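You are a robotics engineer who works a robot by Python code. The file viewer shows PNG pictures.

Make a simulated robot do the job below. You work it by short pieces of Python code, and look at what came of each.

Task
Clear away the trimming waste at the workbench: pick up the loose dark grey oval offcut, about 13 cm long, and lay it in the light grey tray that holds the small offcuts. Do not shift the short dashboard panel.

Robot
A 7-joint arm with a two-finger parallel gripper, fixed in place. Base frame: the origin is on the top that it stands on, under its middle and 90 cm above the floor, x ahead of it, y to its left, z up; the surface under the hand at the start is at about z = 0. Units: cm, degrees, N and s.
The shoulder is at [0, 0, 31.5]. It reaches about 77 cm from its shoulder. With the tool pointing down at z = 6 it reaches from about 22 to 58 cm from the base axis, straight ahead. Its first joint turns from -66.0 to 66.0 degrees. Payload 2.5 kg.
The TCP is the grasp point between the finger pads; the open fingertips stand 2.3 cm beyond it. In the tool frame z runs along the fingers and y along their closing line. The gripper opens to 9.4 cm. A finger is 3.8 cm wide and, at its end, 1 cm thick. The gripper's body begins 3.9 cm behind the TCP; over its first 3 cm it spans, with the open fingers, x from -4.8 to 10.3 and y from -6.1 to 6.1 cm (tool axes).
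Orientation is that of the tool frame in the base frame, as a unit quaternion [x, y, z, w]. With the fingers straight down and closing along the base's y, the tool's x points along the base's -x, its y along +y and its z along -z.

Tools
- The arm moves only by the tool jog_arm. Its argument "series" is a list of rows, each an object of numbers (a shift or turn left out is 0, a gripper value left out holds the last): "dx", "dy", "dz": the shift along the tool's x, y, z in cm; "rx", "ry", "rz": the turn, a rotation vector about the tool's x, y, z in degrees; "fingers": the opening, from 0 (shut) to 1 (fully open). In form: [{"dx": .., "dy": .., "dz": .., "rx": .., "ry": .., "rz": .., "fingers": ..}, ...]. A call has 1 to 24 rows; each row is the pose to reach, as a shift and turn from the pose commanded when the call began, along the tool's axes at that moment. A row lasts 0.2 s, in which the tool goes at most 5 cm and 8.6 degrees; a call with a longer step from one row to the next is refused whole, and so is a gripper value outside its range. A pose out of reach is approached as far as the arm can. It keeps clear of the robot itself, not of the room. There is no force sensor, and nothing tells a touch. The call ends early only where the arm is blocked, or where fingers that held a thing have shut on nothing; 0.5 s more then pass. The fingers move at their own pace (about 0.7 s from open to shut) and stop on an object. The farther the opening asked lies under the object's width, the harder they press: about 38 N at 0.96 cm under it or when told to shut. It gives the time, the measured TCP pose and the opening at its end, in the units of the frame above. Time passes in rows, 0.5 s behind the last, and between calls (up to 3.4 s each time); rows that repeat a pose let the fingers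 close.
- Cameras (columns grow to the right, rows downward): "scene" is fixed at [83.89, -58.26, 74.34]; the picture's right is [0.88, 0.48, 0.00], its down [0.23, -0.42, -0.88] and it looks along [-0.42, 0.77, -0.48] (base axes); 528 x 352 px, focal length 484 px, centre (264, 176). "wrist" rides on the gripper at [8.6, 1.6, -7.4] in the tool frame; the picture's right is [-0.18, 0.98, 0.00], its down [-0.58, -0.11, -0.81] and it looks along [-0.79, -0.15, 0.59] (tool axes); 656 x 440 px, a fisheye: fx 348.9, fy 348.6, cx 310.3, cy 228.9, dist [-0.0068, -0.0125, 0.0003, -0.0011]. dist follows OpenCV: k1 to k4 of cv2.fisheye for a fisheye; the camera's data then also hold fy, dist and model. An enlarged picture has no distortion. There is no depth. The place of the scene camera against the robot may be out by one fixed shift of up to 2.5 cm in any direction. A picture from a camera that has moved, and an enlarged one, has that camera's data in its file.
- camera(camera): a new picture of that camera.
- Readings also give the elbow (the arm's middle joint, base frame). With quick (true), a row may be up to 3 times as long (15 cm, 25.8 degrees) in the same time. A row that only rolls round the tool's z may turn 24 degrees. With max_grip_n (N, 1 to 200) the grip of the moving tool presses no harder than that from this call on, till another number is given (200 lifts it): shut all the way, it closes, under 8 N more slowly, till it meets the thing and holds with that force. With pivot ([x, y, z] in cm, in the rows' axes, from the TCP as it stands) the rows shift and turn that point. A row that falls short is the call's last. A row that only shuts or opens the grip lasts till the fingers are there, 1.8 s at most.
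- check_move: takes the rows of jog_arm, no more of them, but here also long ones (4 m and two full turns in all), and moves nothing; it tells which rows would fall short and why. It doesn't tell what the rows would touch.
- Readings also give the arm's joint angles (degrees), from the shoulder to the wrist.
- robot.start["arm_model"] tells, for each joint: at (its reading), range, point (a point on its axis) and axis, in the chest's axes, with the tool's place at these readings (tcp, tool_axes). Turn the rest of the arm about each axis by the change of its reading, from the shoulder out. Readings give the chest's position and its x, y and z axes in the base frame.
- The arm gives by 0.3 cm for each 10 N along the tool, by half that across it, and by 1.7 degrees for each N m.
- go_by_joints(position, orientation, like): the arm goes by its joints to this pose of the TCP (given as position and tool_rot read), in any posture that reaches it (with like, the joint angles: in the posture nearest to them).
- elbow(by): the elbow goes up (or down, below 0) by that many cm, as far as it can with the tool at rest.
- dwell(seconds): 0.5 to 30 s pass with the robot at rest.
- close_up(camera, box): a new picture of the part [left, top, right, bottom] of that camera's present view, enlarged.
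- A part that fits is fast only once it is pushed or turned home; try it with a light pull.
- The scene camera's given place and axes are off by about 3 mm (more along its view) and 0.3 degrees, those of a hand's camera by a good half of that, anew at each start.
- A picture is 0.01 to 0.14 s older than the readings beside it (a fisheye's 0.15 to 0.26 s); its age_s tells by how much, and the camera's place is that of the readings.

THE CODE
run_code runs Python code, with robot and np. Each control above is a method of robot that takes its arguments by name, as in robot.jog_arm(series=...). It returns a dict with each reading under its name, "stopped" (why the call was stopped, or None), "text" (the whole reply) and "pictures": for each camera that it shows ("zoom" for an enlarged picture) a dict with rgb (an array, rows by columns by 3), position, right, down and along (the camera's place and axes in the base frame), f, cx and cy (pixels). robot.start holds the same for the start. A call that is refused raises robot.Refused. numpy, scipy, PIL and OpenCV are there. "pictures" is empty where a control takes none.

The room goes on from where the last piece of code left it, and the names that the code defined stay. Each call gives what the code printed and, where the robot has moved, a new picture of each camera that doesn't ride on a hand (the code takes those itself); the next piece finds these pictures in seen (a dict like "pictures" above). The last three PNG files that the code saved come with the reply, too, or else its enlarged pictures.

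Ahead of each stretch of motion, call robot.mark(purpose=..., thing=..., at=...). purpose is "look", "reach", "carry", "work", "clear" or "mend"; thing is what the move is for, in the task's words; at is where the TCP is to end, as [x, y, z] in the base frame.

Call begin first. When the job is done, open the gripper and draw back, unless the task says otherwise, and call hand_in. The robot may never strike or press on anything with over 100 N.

Request:
begin()

```text
The code runs in /workdir/runs/start0.
time_s: 0.0
position: [27.69, 16.47, 25.9]
tool_rot: [0.0, 1.0, 0.0, -0.001]
finger_gap: 9.42
joint angles: [-30.0, 9.5, 1.1, 121.4, -0.2, 49.1, 31.2]
elbow: [6.62, 4.08, 60.75]
chest position: [0.04, 0.08, 31.6]
chest axes: [[1.0, -0.0004, 0.0], [0.0004, 1.0, 0.0], [0.0, 0.0, 1.0]]
at 0 s; pictures: scene
```

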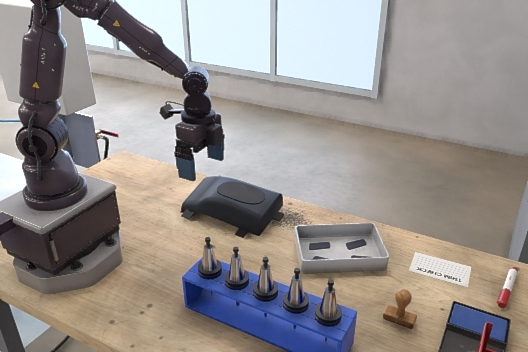

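```python
from PIL import Image
print({k:v for k,v in robot.start.items() if k!='pictures'})
def save(p,n):
    Image.fromarray(np.asarray(p['rgb']).astype(np.uint8)).save(n)
def info(p): return {k:v for k,v in p.items() if k!='rgb'}
z1=robot.close_up(camera='scene',box=[170,160,302,248])['pictures']['zoom']; save(z1,'z1.png'); print(info(z1))
z2=robot.close_up(camera='scene',box=[280,205,400,285])['pictures']['zoom']; save(z2,'z2.png'); print(info(z2))
w0=robot.camera(camera='wrist')['pictures']['wrist']; save(w0,'w0.png'); print(info(w0))
```

```text
{'stopped': None, 'text': 'time_s: 0.0\nposition: [27.69, 16.47, 25.9]\ntool_rot: [0.0, 1.0, 0.0, -0.001]\nfinger_gap: 9.42\njoint angles: [-30.0, 9.5, 1.1, 121.4, -0.2, 49.1, 31.2]\nelbow: [6.62, 4.08, 60.75]\nchest position: [0.04, 0.08, 31.6]\nchest axes: [[1.0, -0.0004, 0.0], [0.0004, 1.0, 0.0], [0.0, 0.0, 1.0]]', 'time_s': 0.0, 'position': [27.69, 16.47, 25.9], 'tool_rot': [0.0, 1.0, 0.0, -0.001], 'finger_gap': 9.42, 'joint angles': [-30.0, 9.5, 1.1, 121.4, -0.2, 49.1, 31.2], 'elbow': [6.62, 4.08, 60.75], 'chest position': [0.04, 0.08, 31.6], 'chest axes': [[1.0, -0.0004, 0.0], [0.0004, 1.0, 0.0], [0.0, 0.0, 1.0]], 'arm_model': {'at': [-30.01, 9.53, 1.05, 121.41, -0.23, 49.07, 31.22], 'range': [[-64.0, 64.0], [-84.0, 118.0], [-147.0, 147.0], [2.0, 147.0], [-164.0, 164.0], [-115.0, 115.0], [-172.0, 172.0]], 'point': [[0.0, 0.0, -11.5], [0.0, 0.0, 0.0], [1.29, 0.75, 8.88], [6.61, 3.88, 29.13], [14.35, 8.55, 24.91], [27.54, 16.54, 11.55], [27.54, 16.54, 5.15]], 'axis': [[0.0, 0.0, -1.0], [-0.5002, 0.8659, 0.0], [0.1434, 0.0828, 0.9862], [-0.5158, 0.8567, 0.003], [0.6462, 0.3913, -0.6552], [-0.518, 0.8554, 0.0], [-0.0001, -0.0001, -1.0]], 'slides': [False, False, False, False, False, False, False], 'tcp': [27.54, 16.54,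 -5.55], 'tool_axes': [[-1.0, 0.0004, 0.0001], [0.0004, 1.0, -0.0001], [-0.0001, -0.0001, -1.0]]}}
{'position': array([ 83.89, -58.26,  74.34]), 'right': array([0.8766, 0.4813, 0.    ]), 'down': array([ 0.2329, -0.4242, -0.8751]), 'along': array([-0.4212,  0.7671, -0.4839]), 'f': 1934.2, 'cx': 376.0, 'cy': 64.0, 'age_s': 0.044}
{'position': array([ 83.89, -58.26,  74.34]), 'right': array([0.8766, 0.4813, 0.    ]), 'down': array([ 0.2329, -0.4242, -0.8751]), 'along': array([-0.4212,  0.7671, -0.4839]), 'f': 2127.6, 'cx': -70.4, 'cy': -127.6, 'age_s': 0.044}
{'position': array([18.87, 18.16, 33.42]), 'right': array([ 1.842e-01,  9.829e-01, -2.000e-04]), 'down': array([ 0.5831, -0.1091,  0.8051]), 'along': array([ 0.7913, -0.1484, -0.5931]), 'f': 348.9, 'cx': 310.3, 'cy': 228.9, 'fy': 348.6, 'dist': array([-0.0068, -0.0125,  0.0003, -0.0011]), 'model': 'fisheye', 'age_s': 0.219}
at 0 s; pictures: z1.png, z2.png, w0.png
```

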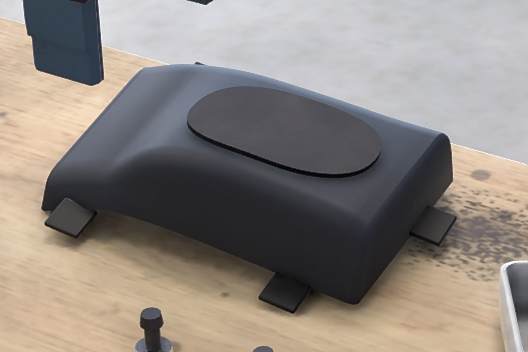

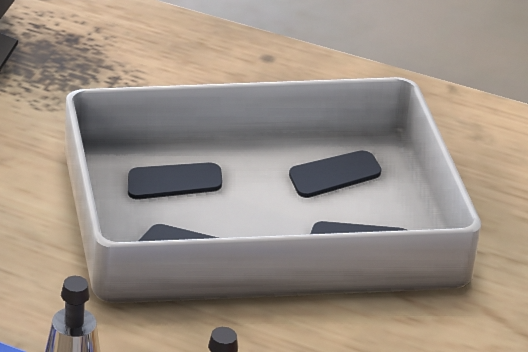

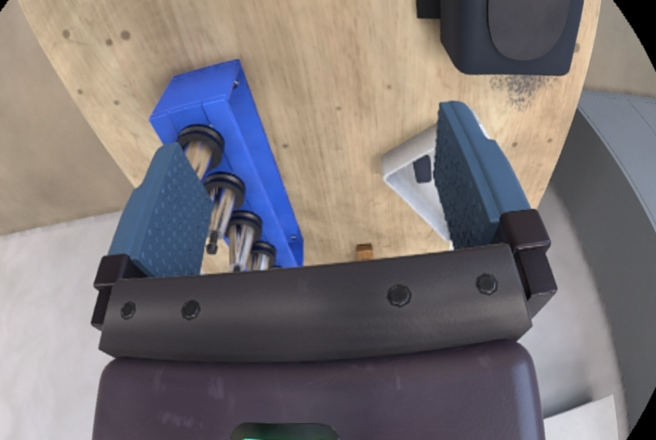

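```python
z3=robot.close_up(camera='wrist',box=[400,0,620,147])['pictures']['zoom']; save(z3,'z3.png'); print(info(z3), z3['rgb'].shape)
z4=robot.close_up(camera='scene',box=[200,168,288,227])['pictures']['zoom']; print(info(z4), z4['rgb'].shape)
def big(p,n,s=2,g=1.0):
    a=np.asarray(p['rgb']).astype(float)/255
    a=(a**g*255).clip(0,255).astype(np.uint8)
    im=Image.fromarray(a); im.resize((int(im.width*s),int(im.height*s)),Image.LANCZOS).save(n)
big(z3,'z3.png',1.5,0.7);big(z4,'z4.png',2,0.7)
s0=robot.start['pictures']['scene']; big(s0,'s0.png',2)
```

```text
{'position': array([18.87, 18.16, 33.42]), 'right': array([ 1.842e-01,  9.829e-01, -2.000e-04]), 'down': array([ 0.5831, -0.1091,  0.8051]), 'along': array([ 0.7913, -0.1484, -0.5931]), 'f': 345.4, 'cx': -84.9, 'cy': 740.6, 'age_s': 0.219} (656, 656, 3)
{'position': array([ 83.89, -58.26,  74.34]), 'right': array([0.8766, 0.4813, 0.    ]), 'down': array([ 0.2329, -0.4242, -0.8751]), 'along': array([-0.4212,  0.7671, -0.4839]), 'f': 2884.9, 'cx': 383.3, 'cy': 47.7, 'age_s': 0.044} (352, 528, 3)
at 0 s; pictures: z3.png, z4.png, s0.png
```

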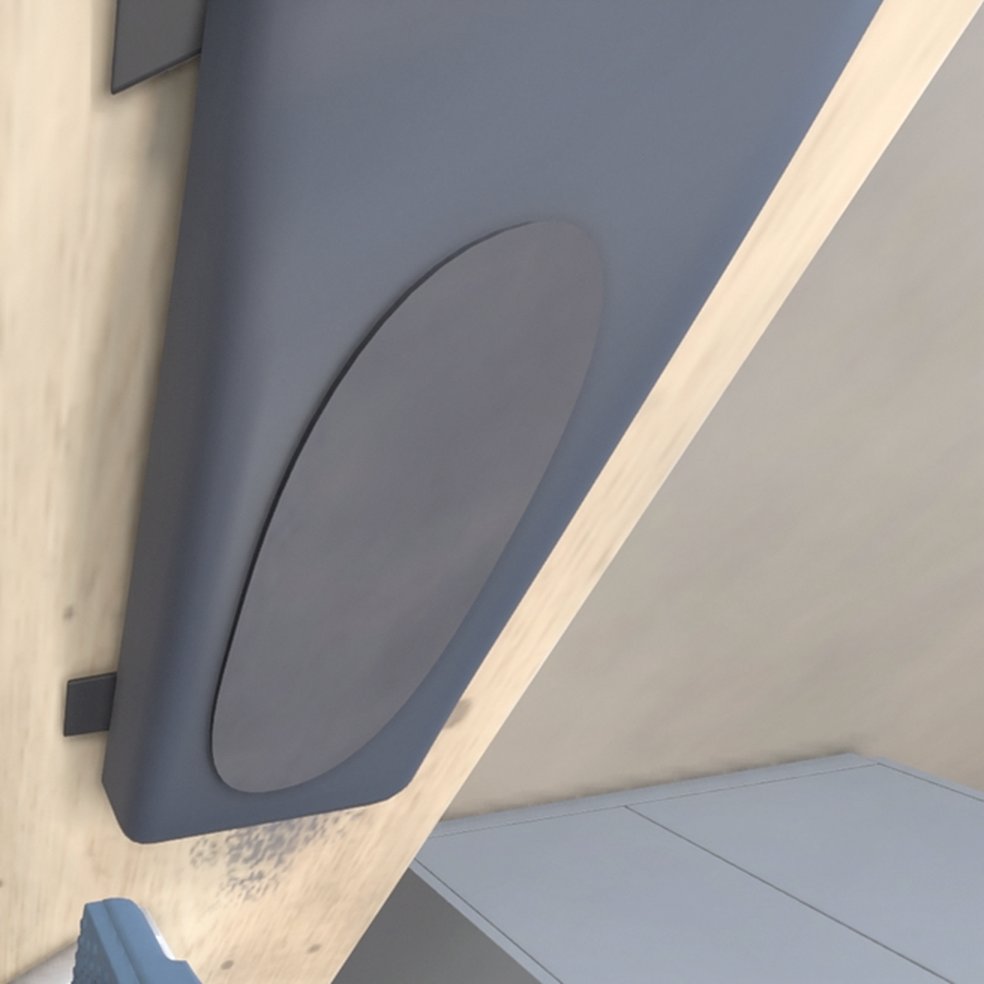

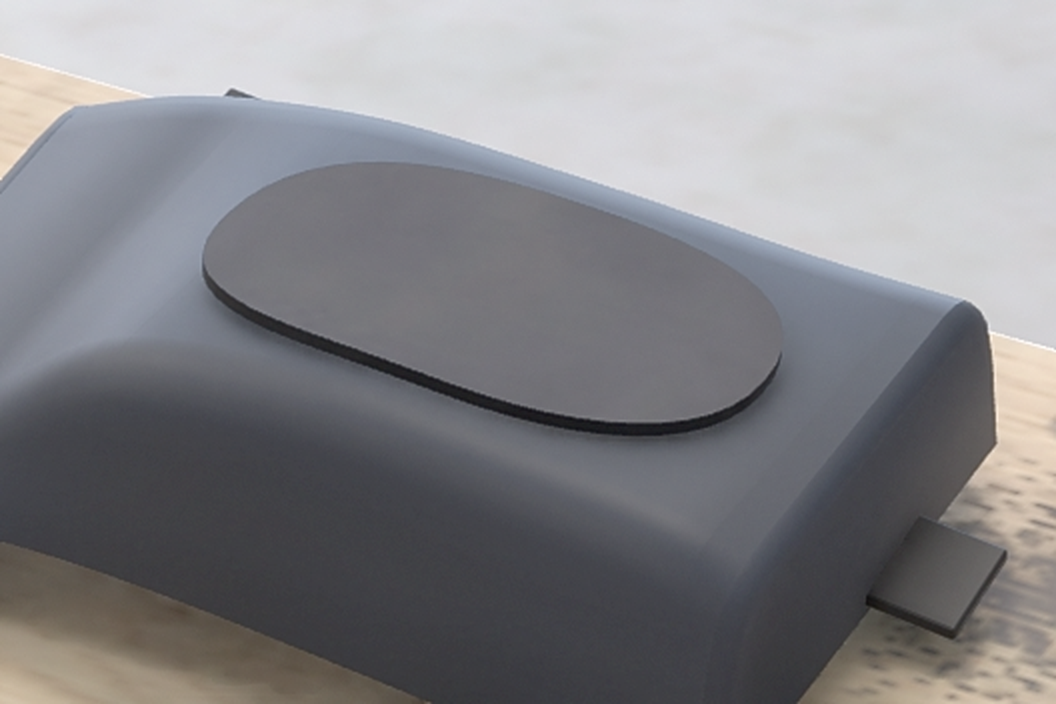

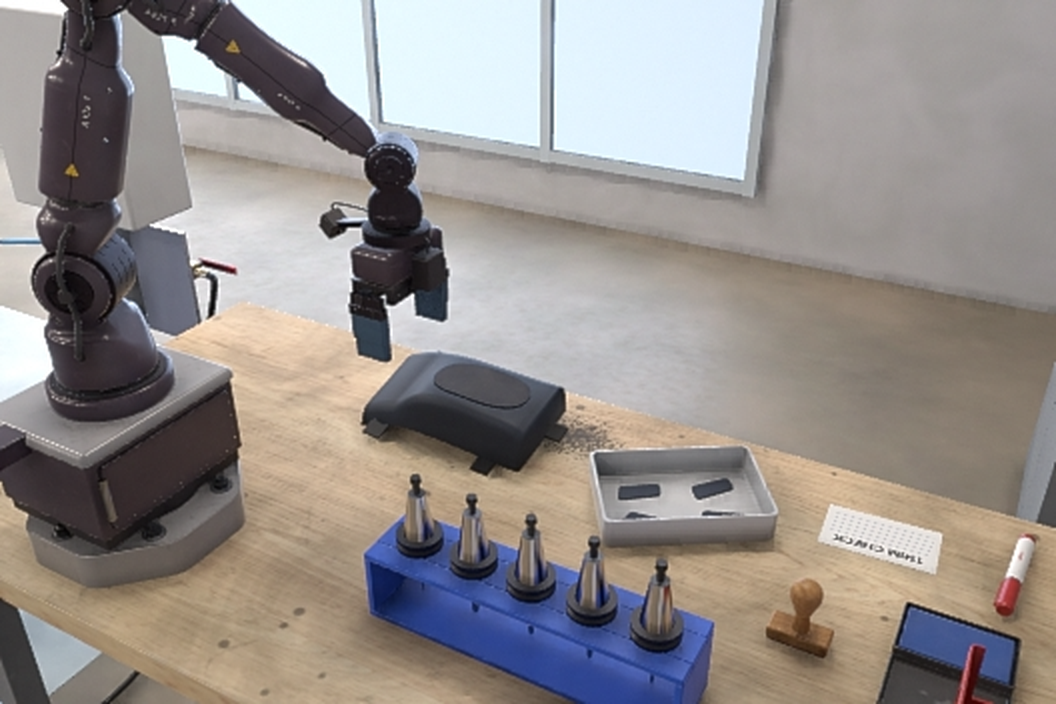

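```python
z5=robot.close_up(camera='scene',box=[156,128,244,187])['pictures']['zoom']; print(info(z5), z5['rgb'].shape)
z6=robot.close_up(camera='wrist',box=[360,90,480,220])['pictures']['zoom']; print(info(z6), z6['rgb'].shape)
z7=robot.close_up(camera='wrist',box=[120,40,320,280])['pictures']['zoom']; print(info(z7), z7['rgb'].shape)
big(z5,'z5.png',2,0.7);big(z6,'z6.png',1.5,0.8);big(z7,'z7.png',1.5,0.9)
def ray(p,u,v):
    if p.get('model')=='fisheye':
        import cv2
        K=np.array([[p['f'],0,p['cx']],[0,p['fy'],p['cy']],[0,0,1.]])
        x,y=cv2.fisheye.undistortPoints(np.array([[[u,v]]],float),K,np.array(p['dist'],float))[0,0]
    else:
        x=(u-p['cx'])/p['f']; y=(v-p['cy'])/p['f']
    d=np.array(p['along'])+x*np.array(p['right'])+y*np.array(p['down'])
    return np.array(p['position'],float), d/np.linalg.norm(d)
def onz(p,u,v,z,off=np.zeros(3)):
    o,d=ray(p,u,v); o=o+off
    return o+d*(z-o[2])/d[2]
def proj(p,P,off=np.zeros(3)):
    P=np.atleast_2d(P)-(np.array(p['position'])+off)
    X=P@np.array(p['right']);Y=P@np.array(p['down']);Z=P@np.array(p['along'])
    if p.get('model')=='fisheye':
        r=np.hypot(X,Y); th=np.arctan2(r,Z); k=p['dist']
        td=th*(1+k[0]*th**2+k[1]*th**4+k[2]*th**6+k[3]*th**8)
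        return np.c_[p['cx']+p['f']*td*X/r,p['cy']+p['fy']*td*Y/r]
    return np.c_[p['cx']+p['f']*X/Z,p['cy']+p['f']*Y/Z]
def tri(rays):
    A=np.zeros((3,3));b=np.zeros(3)
    for o,d in rays:
        M=np.eye(3)-np.outer(d,d);A+=M;b+=M@o
    P=np.linalg.solve(A,b)
    return P,[np.linalg.norm(np.cross(P-o,d)) for o,d in rays]
print(tri([ray(z3,405/1.5,510/1.5),ray(z4,492/2,290/2)]))
print(tri([ray(z3,65/1.5,735/1.5),ray(z1,294,309)]))
print(tri([ray(z3,67/1.5,680/1.5),ray(z1,259,297)]))
print(tri([ray(z3,113/1.5,92/1.5),ray(z1,77,234)]))
T=np.array([27.69,16.47,25.9])
for sx in(-1.9,1.9):
  for y in(-5.7,-4.7,4.7,5.7):
    print(sx,y,proj(z5,T+[sx,y,-2.3])*2)
```

```text
{'position': array([ 83.89, -58.26,  74.34]), 'right': array([0.8766, 0.4813, 0.    ]), 'down': array([ 0.2329, -0.4242, -0.8751]), 'along': array([-0.4212,  0.7671, -0.4839]), 'f': 2884.9, 'cx': 645.8, 'cy': 286.4, 'age_s': 0.044} (352, 528, 3)
{'position': array([18.87, 18.16, 33.42]), 'right': array([ 1.842e-01,  9.829e-01, -2.000e-04]), 'down': array([ 0.5831, -0.1091,  0.8051]), 'along': array([ 0.7913, -0.1484, -0.5931]), 'f': 1498.3, 'cx': -203.7, 'cy': 694.7, 'age_s': 0.219} (656, 656, 3)
{'position': array([18.87, 18.16, 33.42]), 'right': array([ 1.842e-01,  9.829e-01, -2.000e-04]), 'down': array([ 0.5831, -0.1091,  0.8051]), 'along': array([ 0.7913, -0.1484, -0.5931]), 'f': 765.9, 'cx': 582.5, 'cy': 529.2, 'age_s': 0.219} (656, 656, 3)
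(array([24.52364378, 35.81858826,  7.36985435]), [np.float64(0.7763584494973164), np.float64(0.7763584494973238)])
(array([31.06421054, 26.52312064,  1.2273004 ]), [np.float64(0.34624147664782473), np.float64(0.3462414766478312)])
(array([28.60876027, 26.29391462,  1.47488424]), [np.float64(0.33487311462605884), np.float64(0.334873114626053)])
(array([15.10563819, 25.65227386,  2.47506667]), [np.float64(0.10085627087176635), np.float64(0.10085627087177053)])
-1.9 -5.7 [[289.79360633 662.67906416]]
-1.9 -4.7 [[324.30133586 638.18638983]]
-1.9 4.7 [[625.13909274 424.65970165]]
-1.9 5.7 [[654.83714128 403.58081176]]
1.9 -5.7 [[465.29383286 714.98424278]]
1.9 -4.7 [[499.01659908 689.70728966]]
1.9 4.7 [[792.67132366 469.59792328]]
1.9 5.7 [[821.62726344 447.89395251]]
at 0 s; pictures: z5.png, z6.png, z7.png
```

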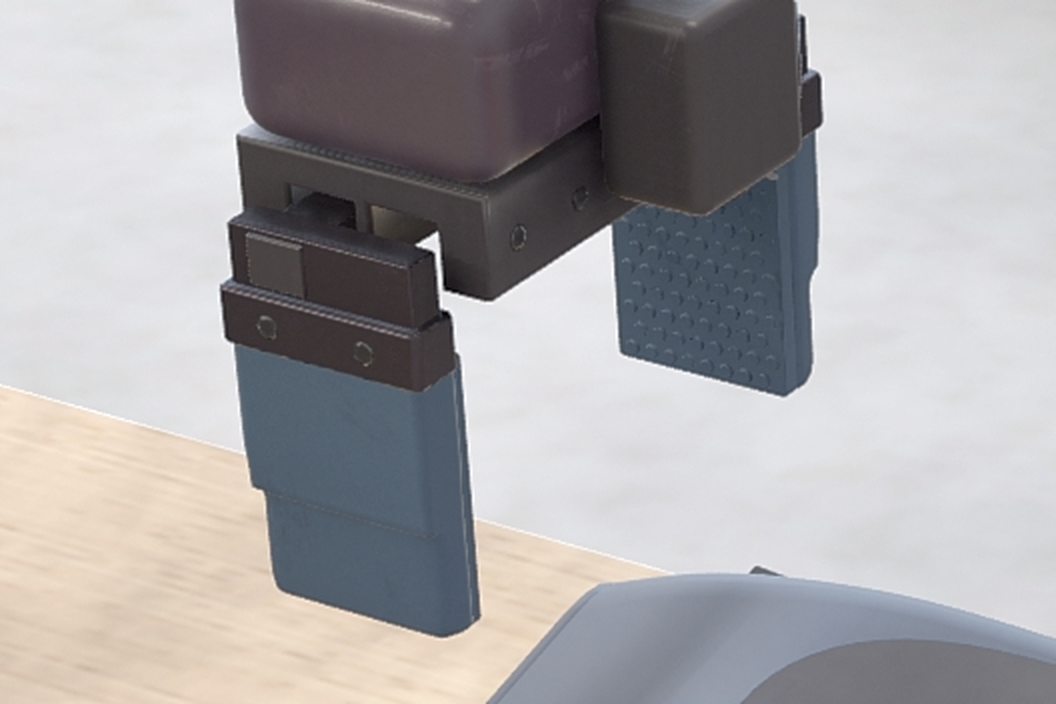

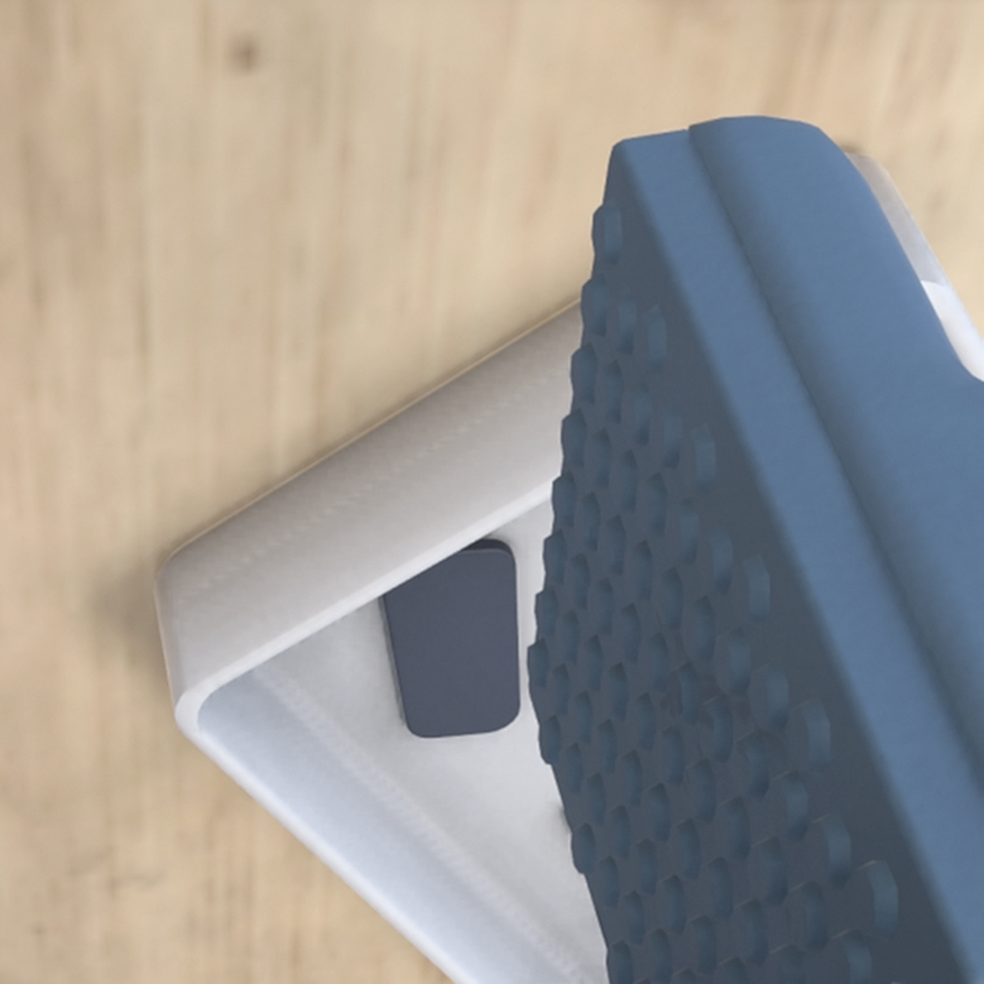

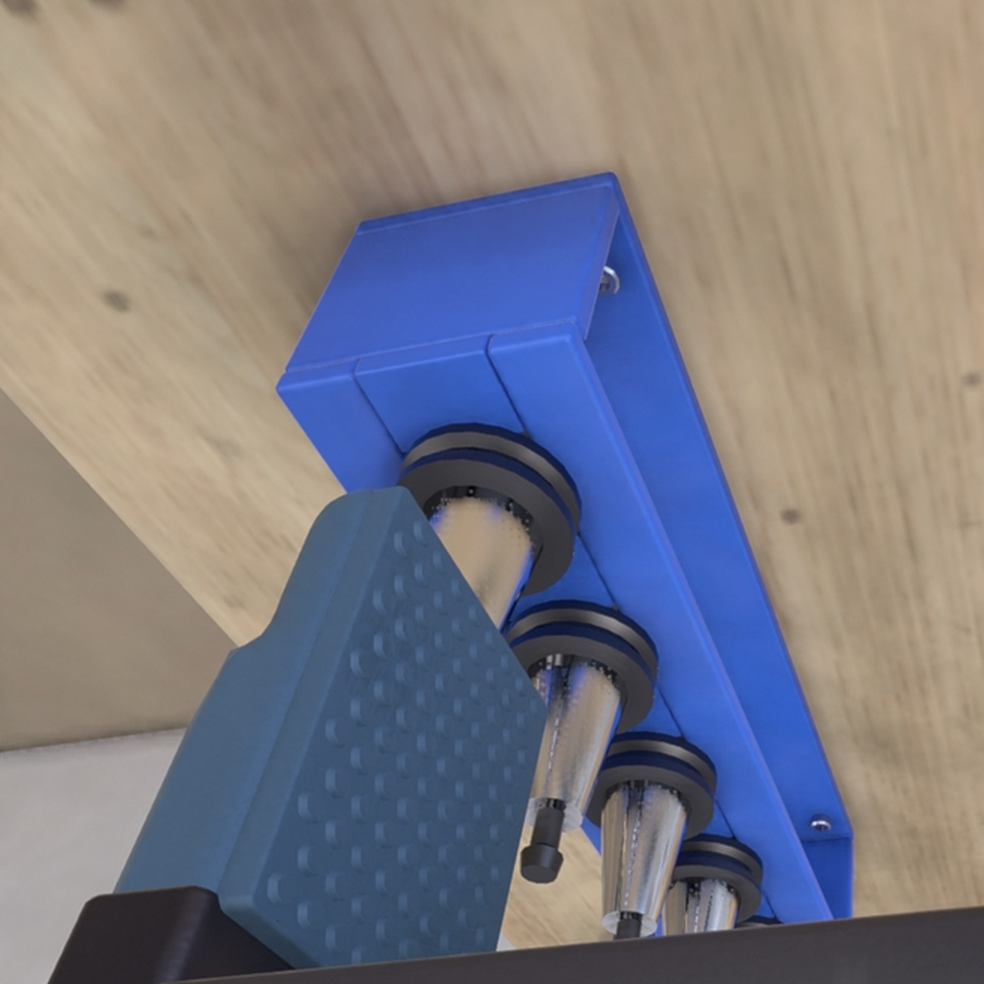

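```python
z8=robot.close_up(camera='scene',box=[170,228,302,316])['pictures']['zoom']; print(info(z8), z8['rgb'].shape)
z9=robot.close_up(camera='scene',box=[260,185,348,244])['pictures']['zoom']; print(info(z9), z9['rgb'].shape)
z10=robot.close_up(camera='wrist',box=[480,50,590,160])['pictures']['zoom']; print(info(z10), z10['rgb'].shape)
big(z8,'z8.png',2,0.9);big(z9,'z9.png',2,0.9);big(z10,'z10.png',1.5,0.9)
```

```text
{'position': array([ 83.89, -58.26,  74.34]), 'right': array([0.8766, 0.4813, 0.    ]), 'down': array([ 0.2329, -0.4242, -0.8751]), 'along': array([-0.4212,  0.7671, -0.4839]), 'f': 1934.2, 'cx': 376.0, 'cy': -208.0, 'age_s': 0.044} (352, 528, 3)
{'position': array([ 83.89, -58.26,  74.34]), 'right': array([0.8766, 0.4813, 0.    ]), 'down': array([ 0.2329, -0.4242, -0.8751]), 'along': array([-0.4212,  0.7671, -0.4839]), 'f': 2884.9, 'cx': 25.4, 'cy': -53.7, 'age_s': 0.044} (352, 528, 3)
{'position': array([18.87, 18.16, 33.42]), 'right': array([ 1.842e-01,  9.829e-01, -2.000e-04]), 'down': array([ 0.5831, -0.1091,  0.8051]), 'along': array([ 0.7913, -0.1484, -0.5931]), 'f': 952.8, 'cx': -513.1, 'cy': 806.3, 'age_s': 0.219} (656, 656, 3)
at 0 s; pictures: z8.png, z9.png, z10.png
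```

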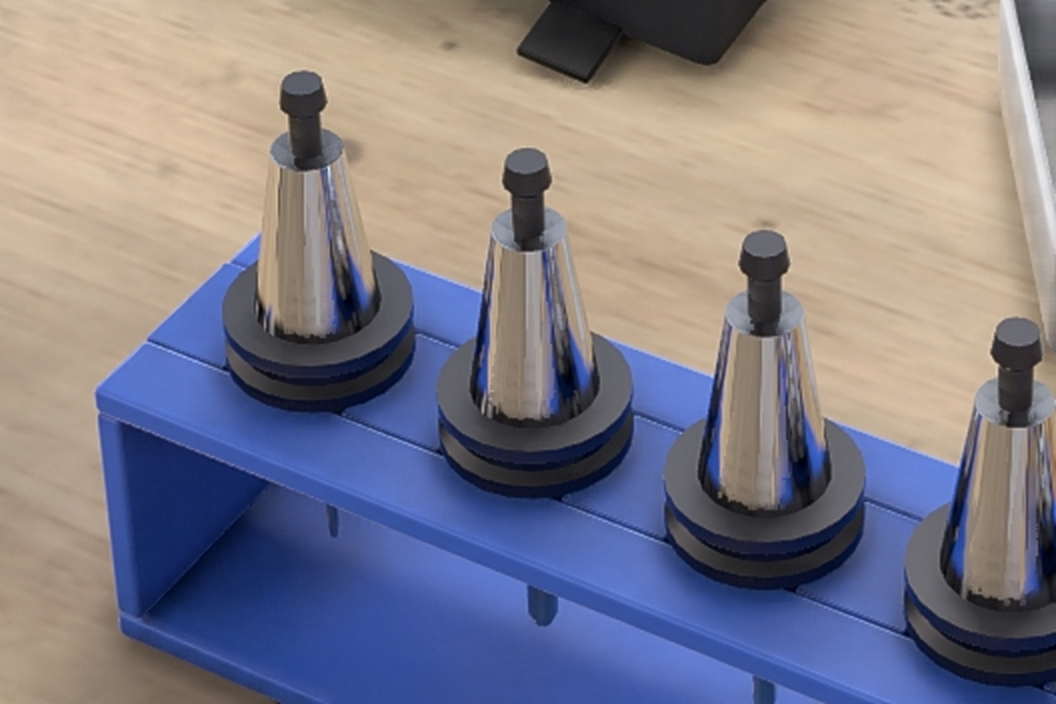

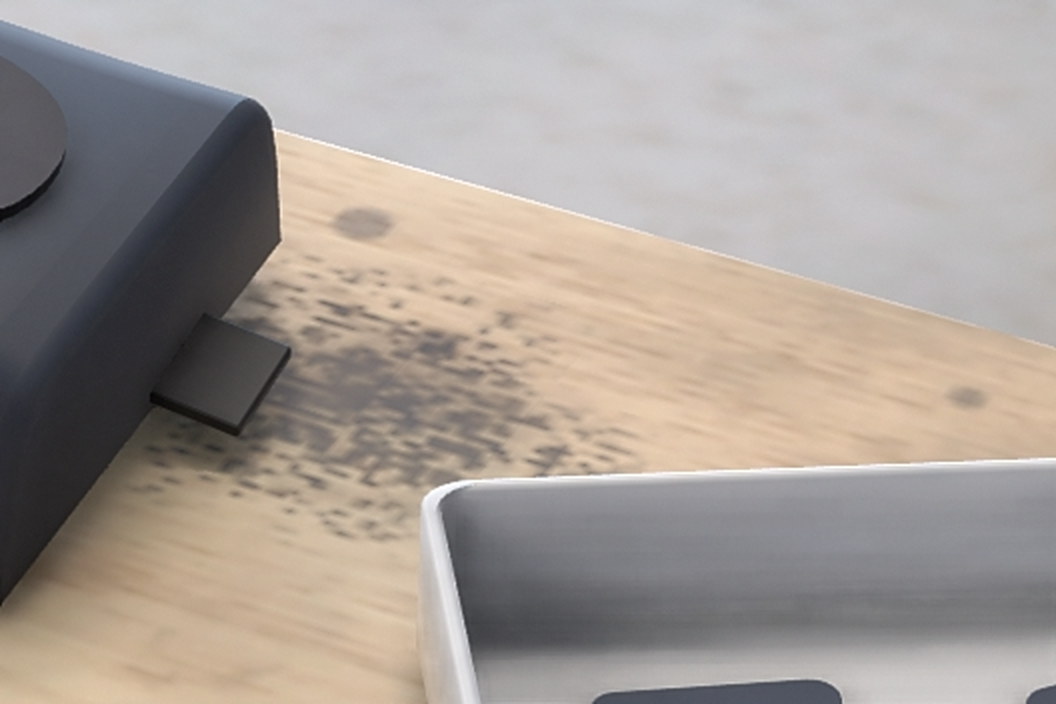

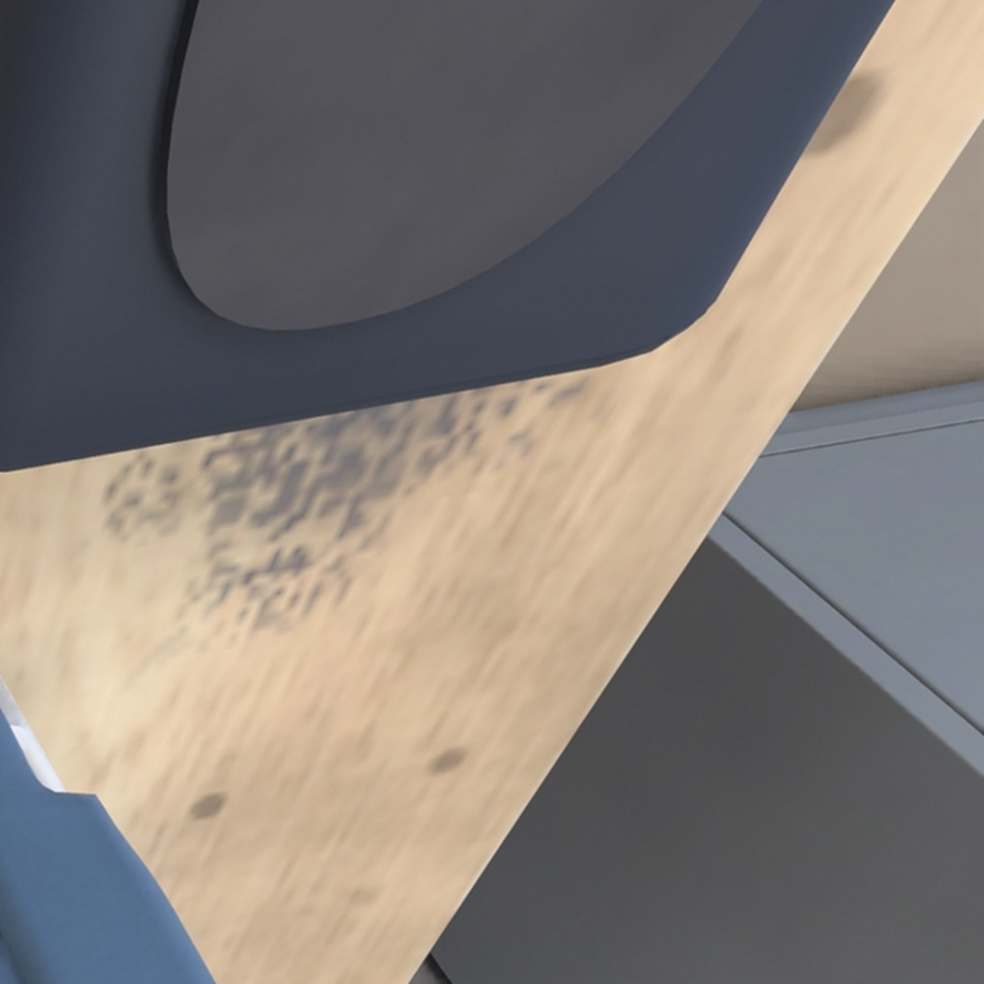

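```python
from scipy.optimize import least_squares
from scipy.spatial.transform import Rotation as Rot
import cv2
def px(u,v,s): return ((u+0.5)/s-0.5,(v+0.5)/s-0.5)
# (wrist pic,u,v),(scene pic,u,v), on table?
C=[((z3,65/1.5,735/1.5),(z8,587/2,77/2),0),
((z3,67/1.5,680/1.5),(z8,518/2,49/2),0),
((z3,68/1.5,612/1.5),(z8,449/2,45/2),1),
((z10,447/1.5,760/1.5),(z9,966/2,397/2),1),
((z7,277/1.5,388/1.5),(z8,96/2,392/2),0),
((z7,354/1.5,374/1.5),(z8,148/2,342/2),0),
((z7,487/1.5,349/1.5),(z8,231/2,263/2),0),
((z7,539/1.5,872/1.5),(z8,526/2,160/2),0),
((z6,245/1.5,52/1.5),(z8,766/2,224/2),1),
((z7,360/1.5,222/1.5),(z8,122/2,632/2),0),
]
F=[(T+[-1.9,4.71,-2.3],(z5,621/2,354/2)),(T+[1.9,4.71,-2.3],(z5,786/2,397/2)),(T+[1.9,-4.71,-2.3],(z5,482/2,619/2))]
def adj(p,off,rv=np.zeros(3)):
    q=dict(p);R=Rot.from_rotvec(np.radians(rv))
    q['position']=np.array(p['position'])+off
    for k in('right','down','along'): q[k]=R.apply(np.array(p[k]))
    return q
def res(x,pr=False):
    r=[]
    for a,b,t in C:
        ra=ray(adj(a[0],x[6:9],x[9:12]),*a[1:]); rb=ray(adj(b[0],x[:3],x[3:6]),*b[1:])
        P,e=tri([ra,rb]); n=np.cross(ra[1],rb[1]);n/=np.linalg.norm(n)
        r.append((ra[0]-rb[0])@n/0.06)
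        if t:r.append((P[2]-x[12])/0.08)
        if pr:print(P.round(2),np.round(e,3))
    for P,b in F:
        e=(proj(adj(b[0],x[:3],x[3:6]),P)[0]-b[1:]); r+=list(e/2)
        if pr:print(e)
    r+=list(x[:3]/1.5)+list(x[3:6]/0.25)+list(x[6:9]/0.15)+list(x[9:12]/0.2)+[x[12]/0.3]
    return np.array(r)
sol=least_squares(res,np.zeros(13));X=sol.x;print(X.round(2),sol.cost);res(X,True)
S=lambda p:adj(p,X[:3],X[3:6]); W0=lambda p:adj(p,X[6:9],X[9:12])
o4=np.array([(203,258),(215,225),(250,195),(300,172),(350,163),(400,162),(450,168),(520,184),(600,210),(680,240),(730,267),(765,298),(781,335),(770,368),(740,397),(700,415),(650,423),(600,422),(550,413),(480,394),(400,364),(320,335),(260,310),(220,285)])/2
o3=np.array([(545,221),(580,230),(602,265),(600,320),(580,390),(545,475),(500,560),(450,640),(400,706),(350,756),(300,785),(262,792),(225,780),(213,740),(222,680),(245,590),(275,510),(320,412),(370,338),(430,275),(490,236)])/1.5
for z in (5,5.5,6,6.5,7):
    A=np.array([onz(S(z4),*p,z) for p in o4]);B=np.array([onz(W0(z3),*p,z) for p in o3])
    print(z,np.round(np.hstack(cv2.fitEllipse(A[:,:2].astype(np.float32))),2),np.round(np.hstack(cv2.fitEllipse(B[:,:2].astype(np.float32))),2))
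print('tray corner',tri([ray(W0(z6),186/1.5,716/1.5),ray(S(z2),99,242)]))
for z in(4,4.5):
  print([onz(S(z2),u,v,z).round(1) for u,v in[(66,91),(412,77),(483,229),(96,245)]])
```

```text
[-0.07  0.99 -1.84 -0.09  0.05  0.22  0.08  0.03  0.02  0.   -0.08 -0.07
 -0.2 ] 4.43439996755585
[31.35 26.53  0.11] [0.023 0.023]
[28.86 26.35  0.4 ] [0.039 0.039]
[26.36 26.23 -0.22] [0.003 0.003]
[49.45 46.9  -0.19] [0.005 0.005]
[33.16  0.15  8.  ] [0.017 0.017]
[33.15  2.3   8.01] [0.007 0.007]
[33.14  5.88  8.01] [0.008 0.008]
[43.6   4.14 16.41] [0.001 0.001]
[39.6  23.16 -0.22] [0.002 0.002]
[33.12  0.16 -0.1 ] [0.01 0.01]
[-1.83217623 -0.01993192]
[0.42382999 0.83454231]
[ 1.80142305 -0.49705135]
5 [23.57 38.39  8.59 15.29 83.84] [26.65 36.27  9.48 15.1  87.84]
5.5 [24.01 37.68  8.52 15.17 83.84] [26.51 35.95  9.31 14.83 87.84]
6 [24.46 36.97  8.46 15.06 83.84] [26.38 35.63  9.14 14.57 87.84]
6.5 [24.91 36.26  8.4  14.95 83.84] [26.24 35.31  8.98 14.3  87.84]
7 [25.35 35.55  8.33 14.83 83.84] [26.11 35.    8.81 14.04 87.84]
tray corner (array([49.98009148, 21.48641761,  3.90477278]), [np.float64(0.12918092418709534), np.float64(0.12918092418709531)])
[array([42.8, 32.4,  4. ]), array([59.3, 43.1,  4. ]), array([66.7, 31.6,  4. ]), array([50. , 20.9,  4. ])]
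[array([43.1, 31.7,  4.5]), array([59.5, 42.3,  4.5]), array([66.8, 31. ,  4.5]), array([50.2, 20.3,  4.5])]
at 0 s; pictures: none, as the robot has not moved
```

```python
def model(m,t=None):
    if t is None: t=np.linspace(0,2*np.pi,721)
    cx,cy,cz,a,b,n,yaw,pit,rol,kx,ky=m
    c,s=np.cos(t),np.sin(t); r=(np.abs(c)**n+np.abs(s)**n)**(-1/n)
    x=a*r*c;y=b*r*s
    P=np.c_[x,y,kx*(x/a)**2+ky*(x/a)**3]
    return Rot.from_euler('ZYX',[yaw,pit,rol],degrees=True).apply(P)+[cx,cy,cz]
def dist2(poly,pts):
    A=poly[:-1];D=poly[1:]-A;out=[]
    for p in pts:
        t=np.clip(((p-A)*D).sum(1)/(D*D).sum(1),0,1);E=p-A-t[:,None]*D;d=np.hypot(*E.T);i=d.argmin()
        out.append(d[i]*np.sign(D[i,0]*E[i,1]-D[i,1]*E[i,0]))
    return np.array(out)
views=[(S(z4),o4),(W0(z3),o3)]
for wk in (100,1):
    f=lambda m:np.r_[np.concatenate([dist2(proj(p,model(m)),o) for p,o in views]),m[9]*wk,m[10]*wk]
    so=least_squares(f,[26,34.7,7.6,6.5,4,2.4,-4,0,0,0,0]);M=so.x;print(M.round(2),np.sqrt(np.mean(so.fun**2)))
print(so.fun.round(1))
```

```text
[ 2.603e+01  3.452e+01  7.730e+00  6.660e+00  4.160e+00  2.470e+00
  7.000e-01  3.140e+00 -1.400e+00 -2.000e-02  1.000e-02] 1.5328130958482196
[26.03 34.48  7.86  6.66  4.17  2.5   1.08  4.72 -1.76 -0.26  0.22] 0.9422213909360169
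[ 0.  -0.4  0.3  0.6  0.3 -0.1 -0.9 -1.5 -1.6 -0.3 -0.  -1.2 -2.4 -0.6
  0.5  0.6  0.9  1.1  0.3 -0.4 -1.6 -0.9  0.3  0.9  0.2 -1.3  0.8  0.6
 -0.   0.9  1.4  0.9  0.8  1.6  2.3  1.1 -0.8 -0.7 -0.9  0.9  0.   0.9
 -0.3 -0.8  0.9 -0.3  0.2]
at 0 s; pictures: none, as the robot has not moved
```

```python
R0=Rot.from_quat([0,1,0,0])
cmdP=np.array([27.6,16.52,25.95]);cmdR=R0
def ori(yaw,pit=0,rol=0): return Rot.from_euler('ZYX',[yaw,pit,rol],degrees=True)*R0
def row(P,R,f=None):
    d=cmdR.inv().apply(np.array(P,float)-cmdP);rv=np.degrees((cmdR.inv()*R).as_rotvec())
    r=dict(zip(['dx','dy','dz','rx','ry','rz'],[round(float(v),4) for v in(*d,*rv)]))
    if f is not None:r['fingers']=float(f)
    return r
G=[row([26.3,34.5,15.5],ori(1,4,-1.5)),row([26.2,34.5,9.8],ori(1,4,-1.5)),row([26.3,34.5,15.5],ori(1,4,-1.5))]
print(robot.check_move(series=G)['text'])
u=np.array([np.cos(np.radians(33)),np.sin(np.radians(33)),0]);tc=np.array([54.7,32.0,0])
for back,lean in[(2,0),(2,6),(2,9),(2,12),(3,3),(3,6),(3,9)]:
    P=tc-u*back
    print(back,lean,robot.check_move(series=G+[row(P+[0,0,11],ori(33,-lean)),row(P+[0,0,3.6],ori(33,-lean))])['text'])
```

```text
every row is in reach
2 0 would fall short: row 4, 5 (row 4: the arm is stretched; short by 1.4 cm and 2.0 degrees; no clear posture reaches the last pose from here; it does with the tool turned by [16.0, -25.0, 0.0] degrees about the base axes)
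2 6 every row is in reach
2 9 every row is in reach
2 12 every row is in reach
3 3 every row is in reach
3 6 every row is in reach
3 9 every row is in reach
at 0 s; pictures: scene
```

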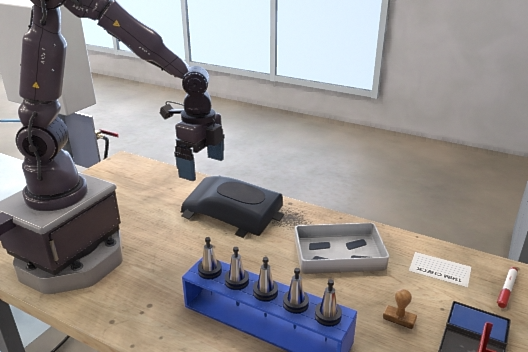

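```python
from scipy.spatial.transform import Slerp
def send(poses,**kw):
    global cmdP,cmdR
    r=robot.jog_arm(series=[row(*p) for p in poses],**kw)
    cmdP=np.array(poses[-1][0],float);cmdR=poses[-1][1]
    print(r['text']);return r
def line(P,R,n,f=None):
    sl=Slerp([0,1],Rot.concatenate([cmdR,R]));o=[]
    for i in range(1,n+1):
        t=i/n;s=t*t*(3-2*t);o.append((cmdP+(np.array(P)-cmdP)*s,sl(s),f))
    return o
robot.mark(purpose='reach',thing='dark grey oval offcut',at=[26.1,34.5,9.8])
r1=send(line([26.3,34.6,14.5],ori(1,3,-1),9,1.0))
print(list(r1['pictures']))
w1=robot.camera(camera='wrist')['pictures']['wrist'];print(info(w1));big(w1,'w1.png',1.5,0.7)
b=proj(w1,model(M));print(b.min(0),b.max(0))
y1=robot.close_up(camera='wrist',box=[170,0,450,150])['pictures']['zoom'];print(info(y1),y1['rgb'].shape);big(y1,'y1.png',1.5,0.7)
y2=robot.close_up(camera='scene',box=[196,158,284,217])['pictures']['zoom'];print(info(y2));big(y2,'y2.png',2,0.7)
```

```text
time_s: 2.2
position: [26.23, 34.63, 14.41]
tool_rot: [-0.007, 1.0, -0.008, -0.025]
finger_gap: 9.42
joint angles: [-48.4, 42.3, 5.2, 95.8, -2.6, 44.7, 53.4]
elbow: [14.78, 17.01, 52.0]
joints allow a turn about the tool's z of: [130.0, -270.0]
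chest position: [0.04, 0.08, 31.6]
chest axes: [[1.0, 0.0, 0.0], [0.0, 1.0, 0.0], [0.0, 0.0, 1.0]]
[]
{'position': array([17.92, 36.49, 22.34]), 'right': array([ 0.1688,  0.9853, -0.0281]), 'down': array([ 0.6235, -0.0846,  0.7773]), 'along': array([ 0.7634, -0.1487, -0.6286]), 'f': 348.9, 'cx': 310.3, 'cy': 228.9, 'fy': 348.6, 'dist': array([-0.0068, -0.0125,  0.0003, -0.0011]), 'model': 'fisheye', 'age_s': 0.213}
[204.08401072 -39.31788984] [394.2833173  191.31876219]
{'position': array([17.92, 36.49, 22.34]), 'right': array([ 0.1688,  0.9853, -0.0281]), 'down': array([ 0.6235, -0.0846,  0.7773]), 'along': array([ 0.7634, -0.1487, -0.6286]), 'f': 640.6, 'cx': 328.7, 'cy': 670.1, 'age_s': 0.213} (656, 656, 3)
{'position': array([ 83.89, -58.26,  74.34]), 'right': array([0.8766, 0.4813, 0.    ]), 'down': array([ 0.2329, -0.4242, -0.8751]), 'along': array([-0.4212,  0.7671, -0.4839]), 'f': 2884.9, 'cx': 407.2, 'cy': 107.4, 'age_s': 0.037}
at 2 s; pictures: scene, w1.png, y1.png, y2.png
```

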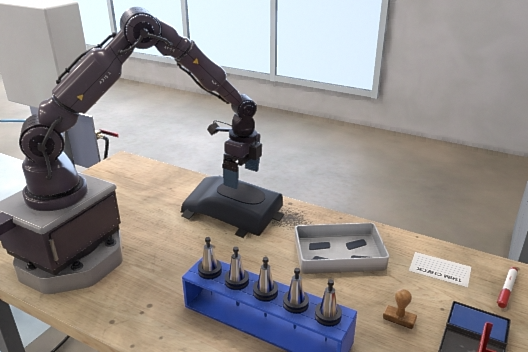

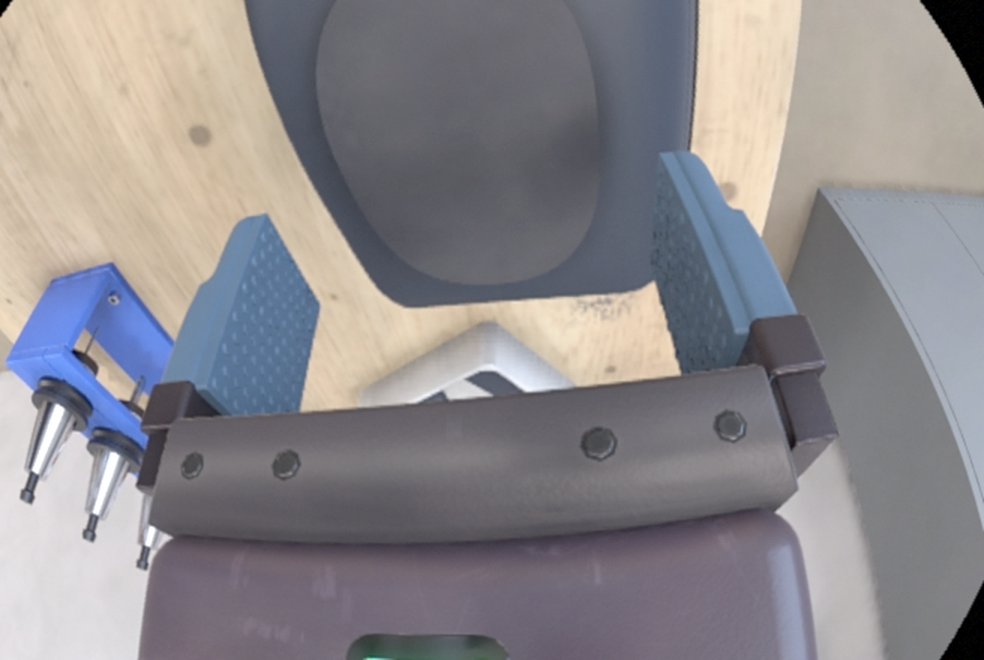

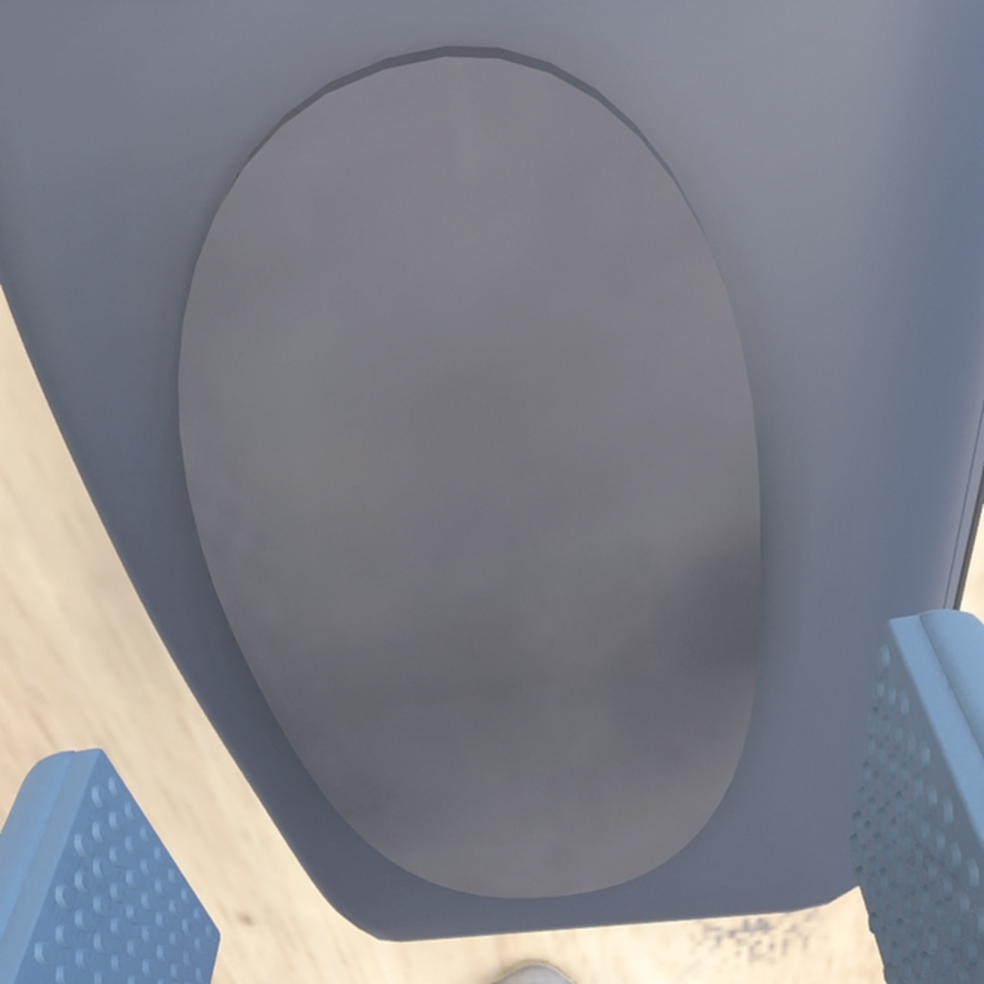

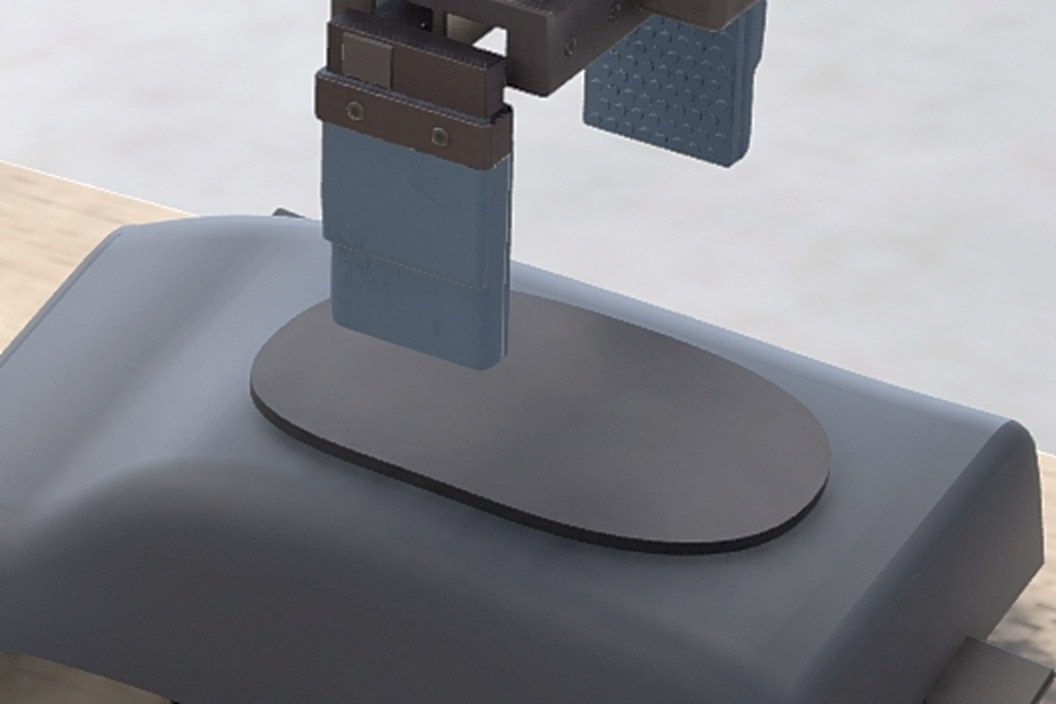

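```python
from scipy import ndimage as ndi
from PIL import ImageDraw
oy=np.array([(448,57),(497,58),(548,72),(595,99),(636,138),(672,182),(702,232),(725,284),(742,340),(753,410),(760,490),(761,570),(758,660),(750,730),(733,786),(700,835),(650,872),(590,892),(530,897),(470,891),(410,870),(360,833),(315,780),(270,705),(230,625),(200,540),(184,460),(179,385),(184,320),(197,260),(217,208),(245,167),(282,125),(330,93),(388,70)])/1.5
def refine(p,o,w=2.0):
    g=ndi.gaussian_filter(np.asarray(p['rgb']).astype(float)[:,:,0],0.8);out=[]
    for i,q in enumerate(o):
        t=o[(i+1)%len(o)]-o[i-1];t/=np.linalg.norm(t);n=np.array([t[1],-t[0]])
        if n@(q-o.mean(0))<0:n=-n
        ss=np.arange(-w-.5,w+.51,0.1)
        pr=np.mean([ndi.map_coordinates(g,(q+ss[:,None]*n+k*t)[:,::-1].T,order=3) for k in(-2,-1,0,1,2)],0)
        d=pr[10:]-pr[:-10];j=np.abs(d).argmax() if -d.min()<1 else d.argmin();out.append(q+ss[5+j]*n)
    return np.array(out)
r4,r3,ry=refine(z4,o4),refine(z3,o3),refine(y1,oy)
for a,b in((r4,o4),(r3,o3),(ry,oy)):print(np.hypot(*(a-b).T).round(1))
T1=np.array(r1['position']);R1=Rot.from_quat(r1['tool_rot'])
# finger inner tip corners in tool frame
def fc(sx,sy,hw=1.87,g=4.71):return np.array([sx*hw,sy*g,2.3])
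FS=[(fc(1,1),(585,123)),(fc(-1,1),(729,167)),(fc(-1,-1),(508,354))]
FW=[(fc(1,1),(889,620)),(fc(1,-1),(101,749)),(fc(-1,-1),(220,934))]
for c,o in FS:print('scene',proj(S(y2),T1+R1.apply(c))[0]*2,o)
for c,o in FW:print('wrist',proj(y1,T1+R1.apply(c))[0]*1.5,o)
print('cam in tool',R1.inv().apply(y1['position']-T1),R0.inv().apply(z3['position']-T))
print('knot',tri([ray(y1,245/1.5,918/1.5),ray(z6,245/1.5,52/1.5)]),tri([ray(w1,610/1.5,369/1.5),ray(z10,207/1.5,805/1.5)]))
for name,views in(('all',[(S(z4),r4),(W0(z3),r3),(y1,ry)]),('ww',[(z3,r3),(y1,ry)]),('sw',[(S(z4),r4),(y1,ry)])):
    f=lambda m:np.r_[np.concatenate([dist2(proj(p,model(m)),o) for p,o in views]),m[9],m[10]]
    so=least_squares(f,M);print(name,so.x.round(2),np.sqrt(np.mean(so.fun**2)))
```

```text
[1.1 0.1 0.5 2.  0.6 0.4 2.  0.2 0.5 0.2 0.5 1.2 0.6 0.7 1.  0.4 0.6 1.1
 0.6 0.5 0.1 0.3 0.7 0.7]
[0.1 0.6 1.  0.4 0.5 1.7 1.9 0.4 0.4 0.7 1.6 0.5 1.  0.8 0.5 1.  0.4 0.8
 0.5 0.5 0.8]
[0.6 0.1 0.2 0.3 1.8 1.1 0.2 0.8 1.3 0.5 1.  0.9 0.6 2.  2.  2.  1.2 0.9
 0.3 1.1 1.2 1.2 0.8 1.1 0.5 0.6 0.7 0.9 0.9 0.1 0.7 0.9 0.3 1.1 1.5]
scene [577.19357649 118.60121628] (585, 123)
scene [724.08189058 163.63393056] (729, 167)
scene [504.09257255 348.71993926] (508, 354)
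wrist [857.46462199 624.88750279] (889, 620)
wrist [ 85.41046726 747.38635019] (101, 749)
wrist [208.56305652 935.92634003] (220, 934)
cam in tool [ 8.67062414  1.85514272 -7.53520554] [ 8.82  1.69 -7.52]
knot (array([39.90573463, 23.2805382 , -0.75890379]), [np.float64(0.12553409589944953), np.float64(0.125534095899447)]) (array([50.26383769, 41.30610292, -0.7086803 ]), [np.float64(0.11374803993948722), np.float64(0.11374803993949364)])
all [26.07 34.74  7.6   6.69  4.25  2.37  1.11  2.99 -1.8  -0.11  0.06] 2.4025937852700525
ww [26.18 34.75  7.46  6.84  4.29  2.34  1.23  1.8  -1.56 -0.08 -0.27] 2.6797800883661136
sw [26.06 34.76  7.66  6.69  4.23  2.37  1.18  3.51 -1.72 -0.14  0.1 ] 2.4483318938534686
at 2 s; pictures: none, as the robot has not moved
```

```python
y3=robot.close_up(camera='wrist',box=[110,60,250,220])['pictures']['zoom'];print(info(y3));big(y3,'y3.png',1.5,0.9)
y4=robot.close_up(camera='wrist',box=[370,85,520,265])['pictures']['zoom'];print(info(y4));big(y4,'y4.png',1.5,0.8)
y5=robot.close_up(camera='wrist',box=[0,160,130,370])['pictures']['zoom'];print(info(y5));big(y5,'y5.png',1.5,0.9)
```

```text
{'position': array([17.92, 36.49, 22.34]), 'right': array([ 0.1688,  0.9853, -0.0281]), 'down': array([ 0.6235, -0.0846,  0.7773]), 'along': array([ 0.7634, -0.1487, -0.6286]), 'f': 1123.4, 'cx': 831.7, 'cy': 685.0, 'age_s': 0.213}
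{'position': array([17.92, 36.49, 22.34]), 'right': array([ 0.1688,  0.9853, -0.0281]), 'down': array([ 0.6235, -0.0846,  0.7773]), 'along': array([ 0.7634, -0.1487, -0.6286]), 'f': 1040.6, 'cx': -149.6, 'cy': 531.7, 'age_s': 0.213}
{'position': array([17.92, 36.49, 22.34]), 'right': array([ 0.1688,  0.9853, -0.0281]), 'down': array([ 0.6235, -0.0846,  0.7773]), 'along': array([ 0.7634, -0.1487, -0.6286]), 'f': 706.2, 'cx': 1027.1, 'cy': 203.3, 'age_s': 0.213}
at 2 s; pictures: y3.png, y4.png, y5.png
```

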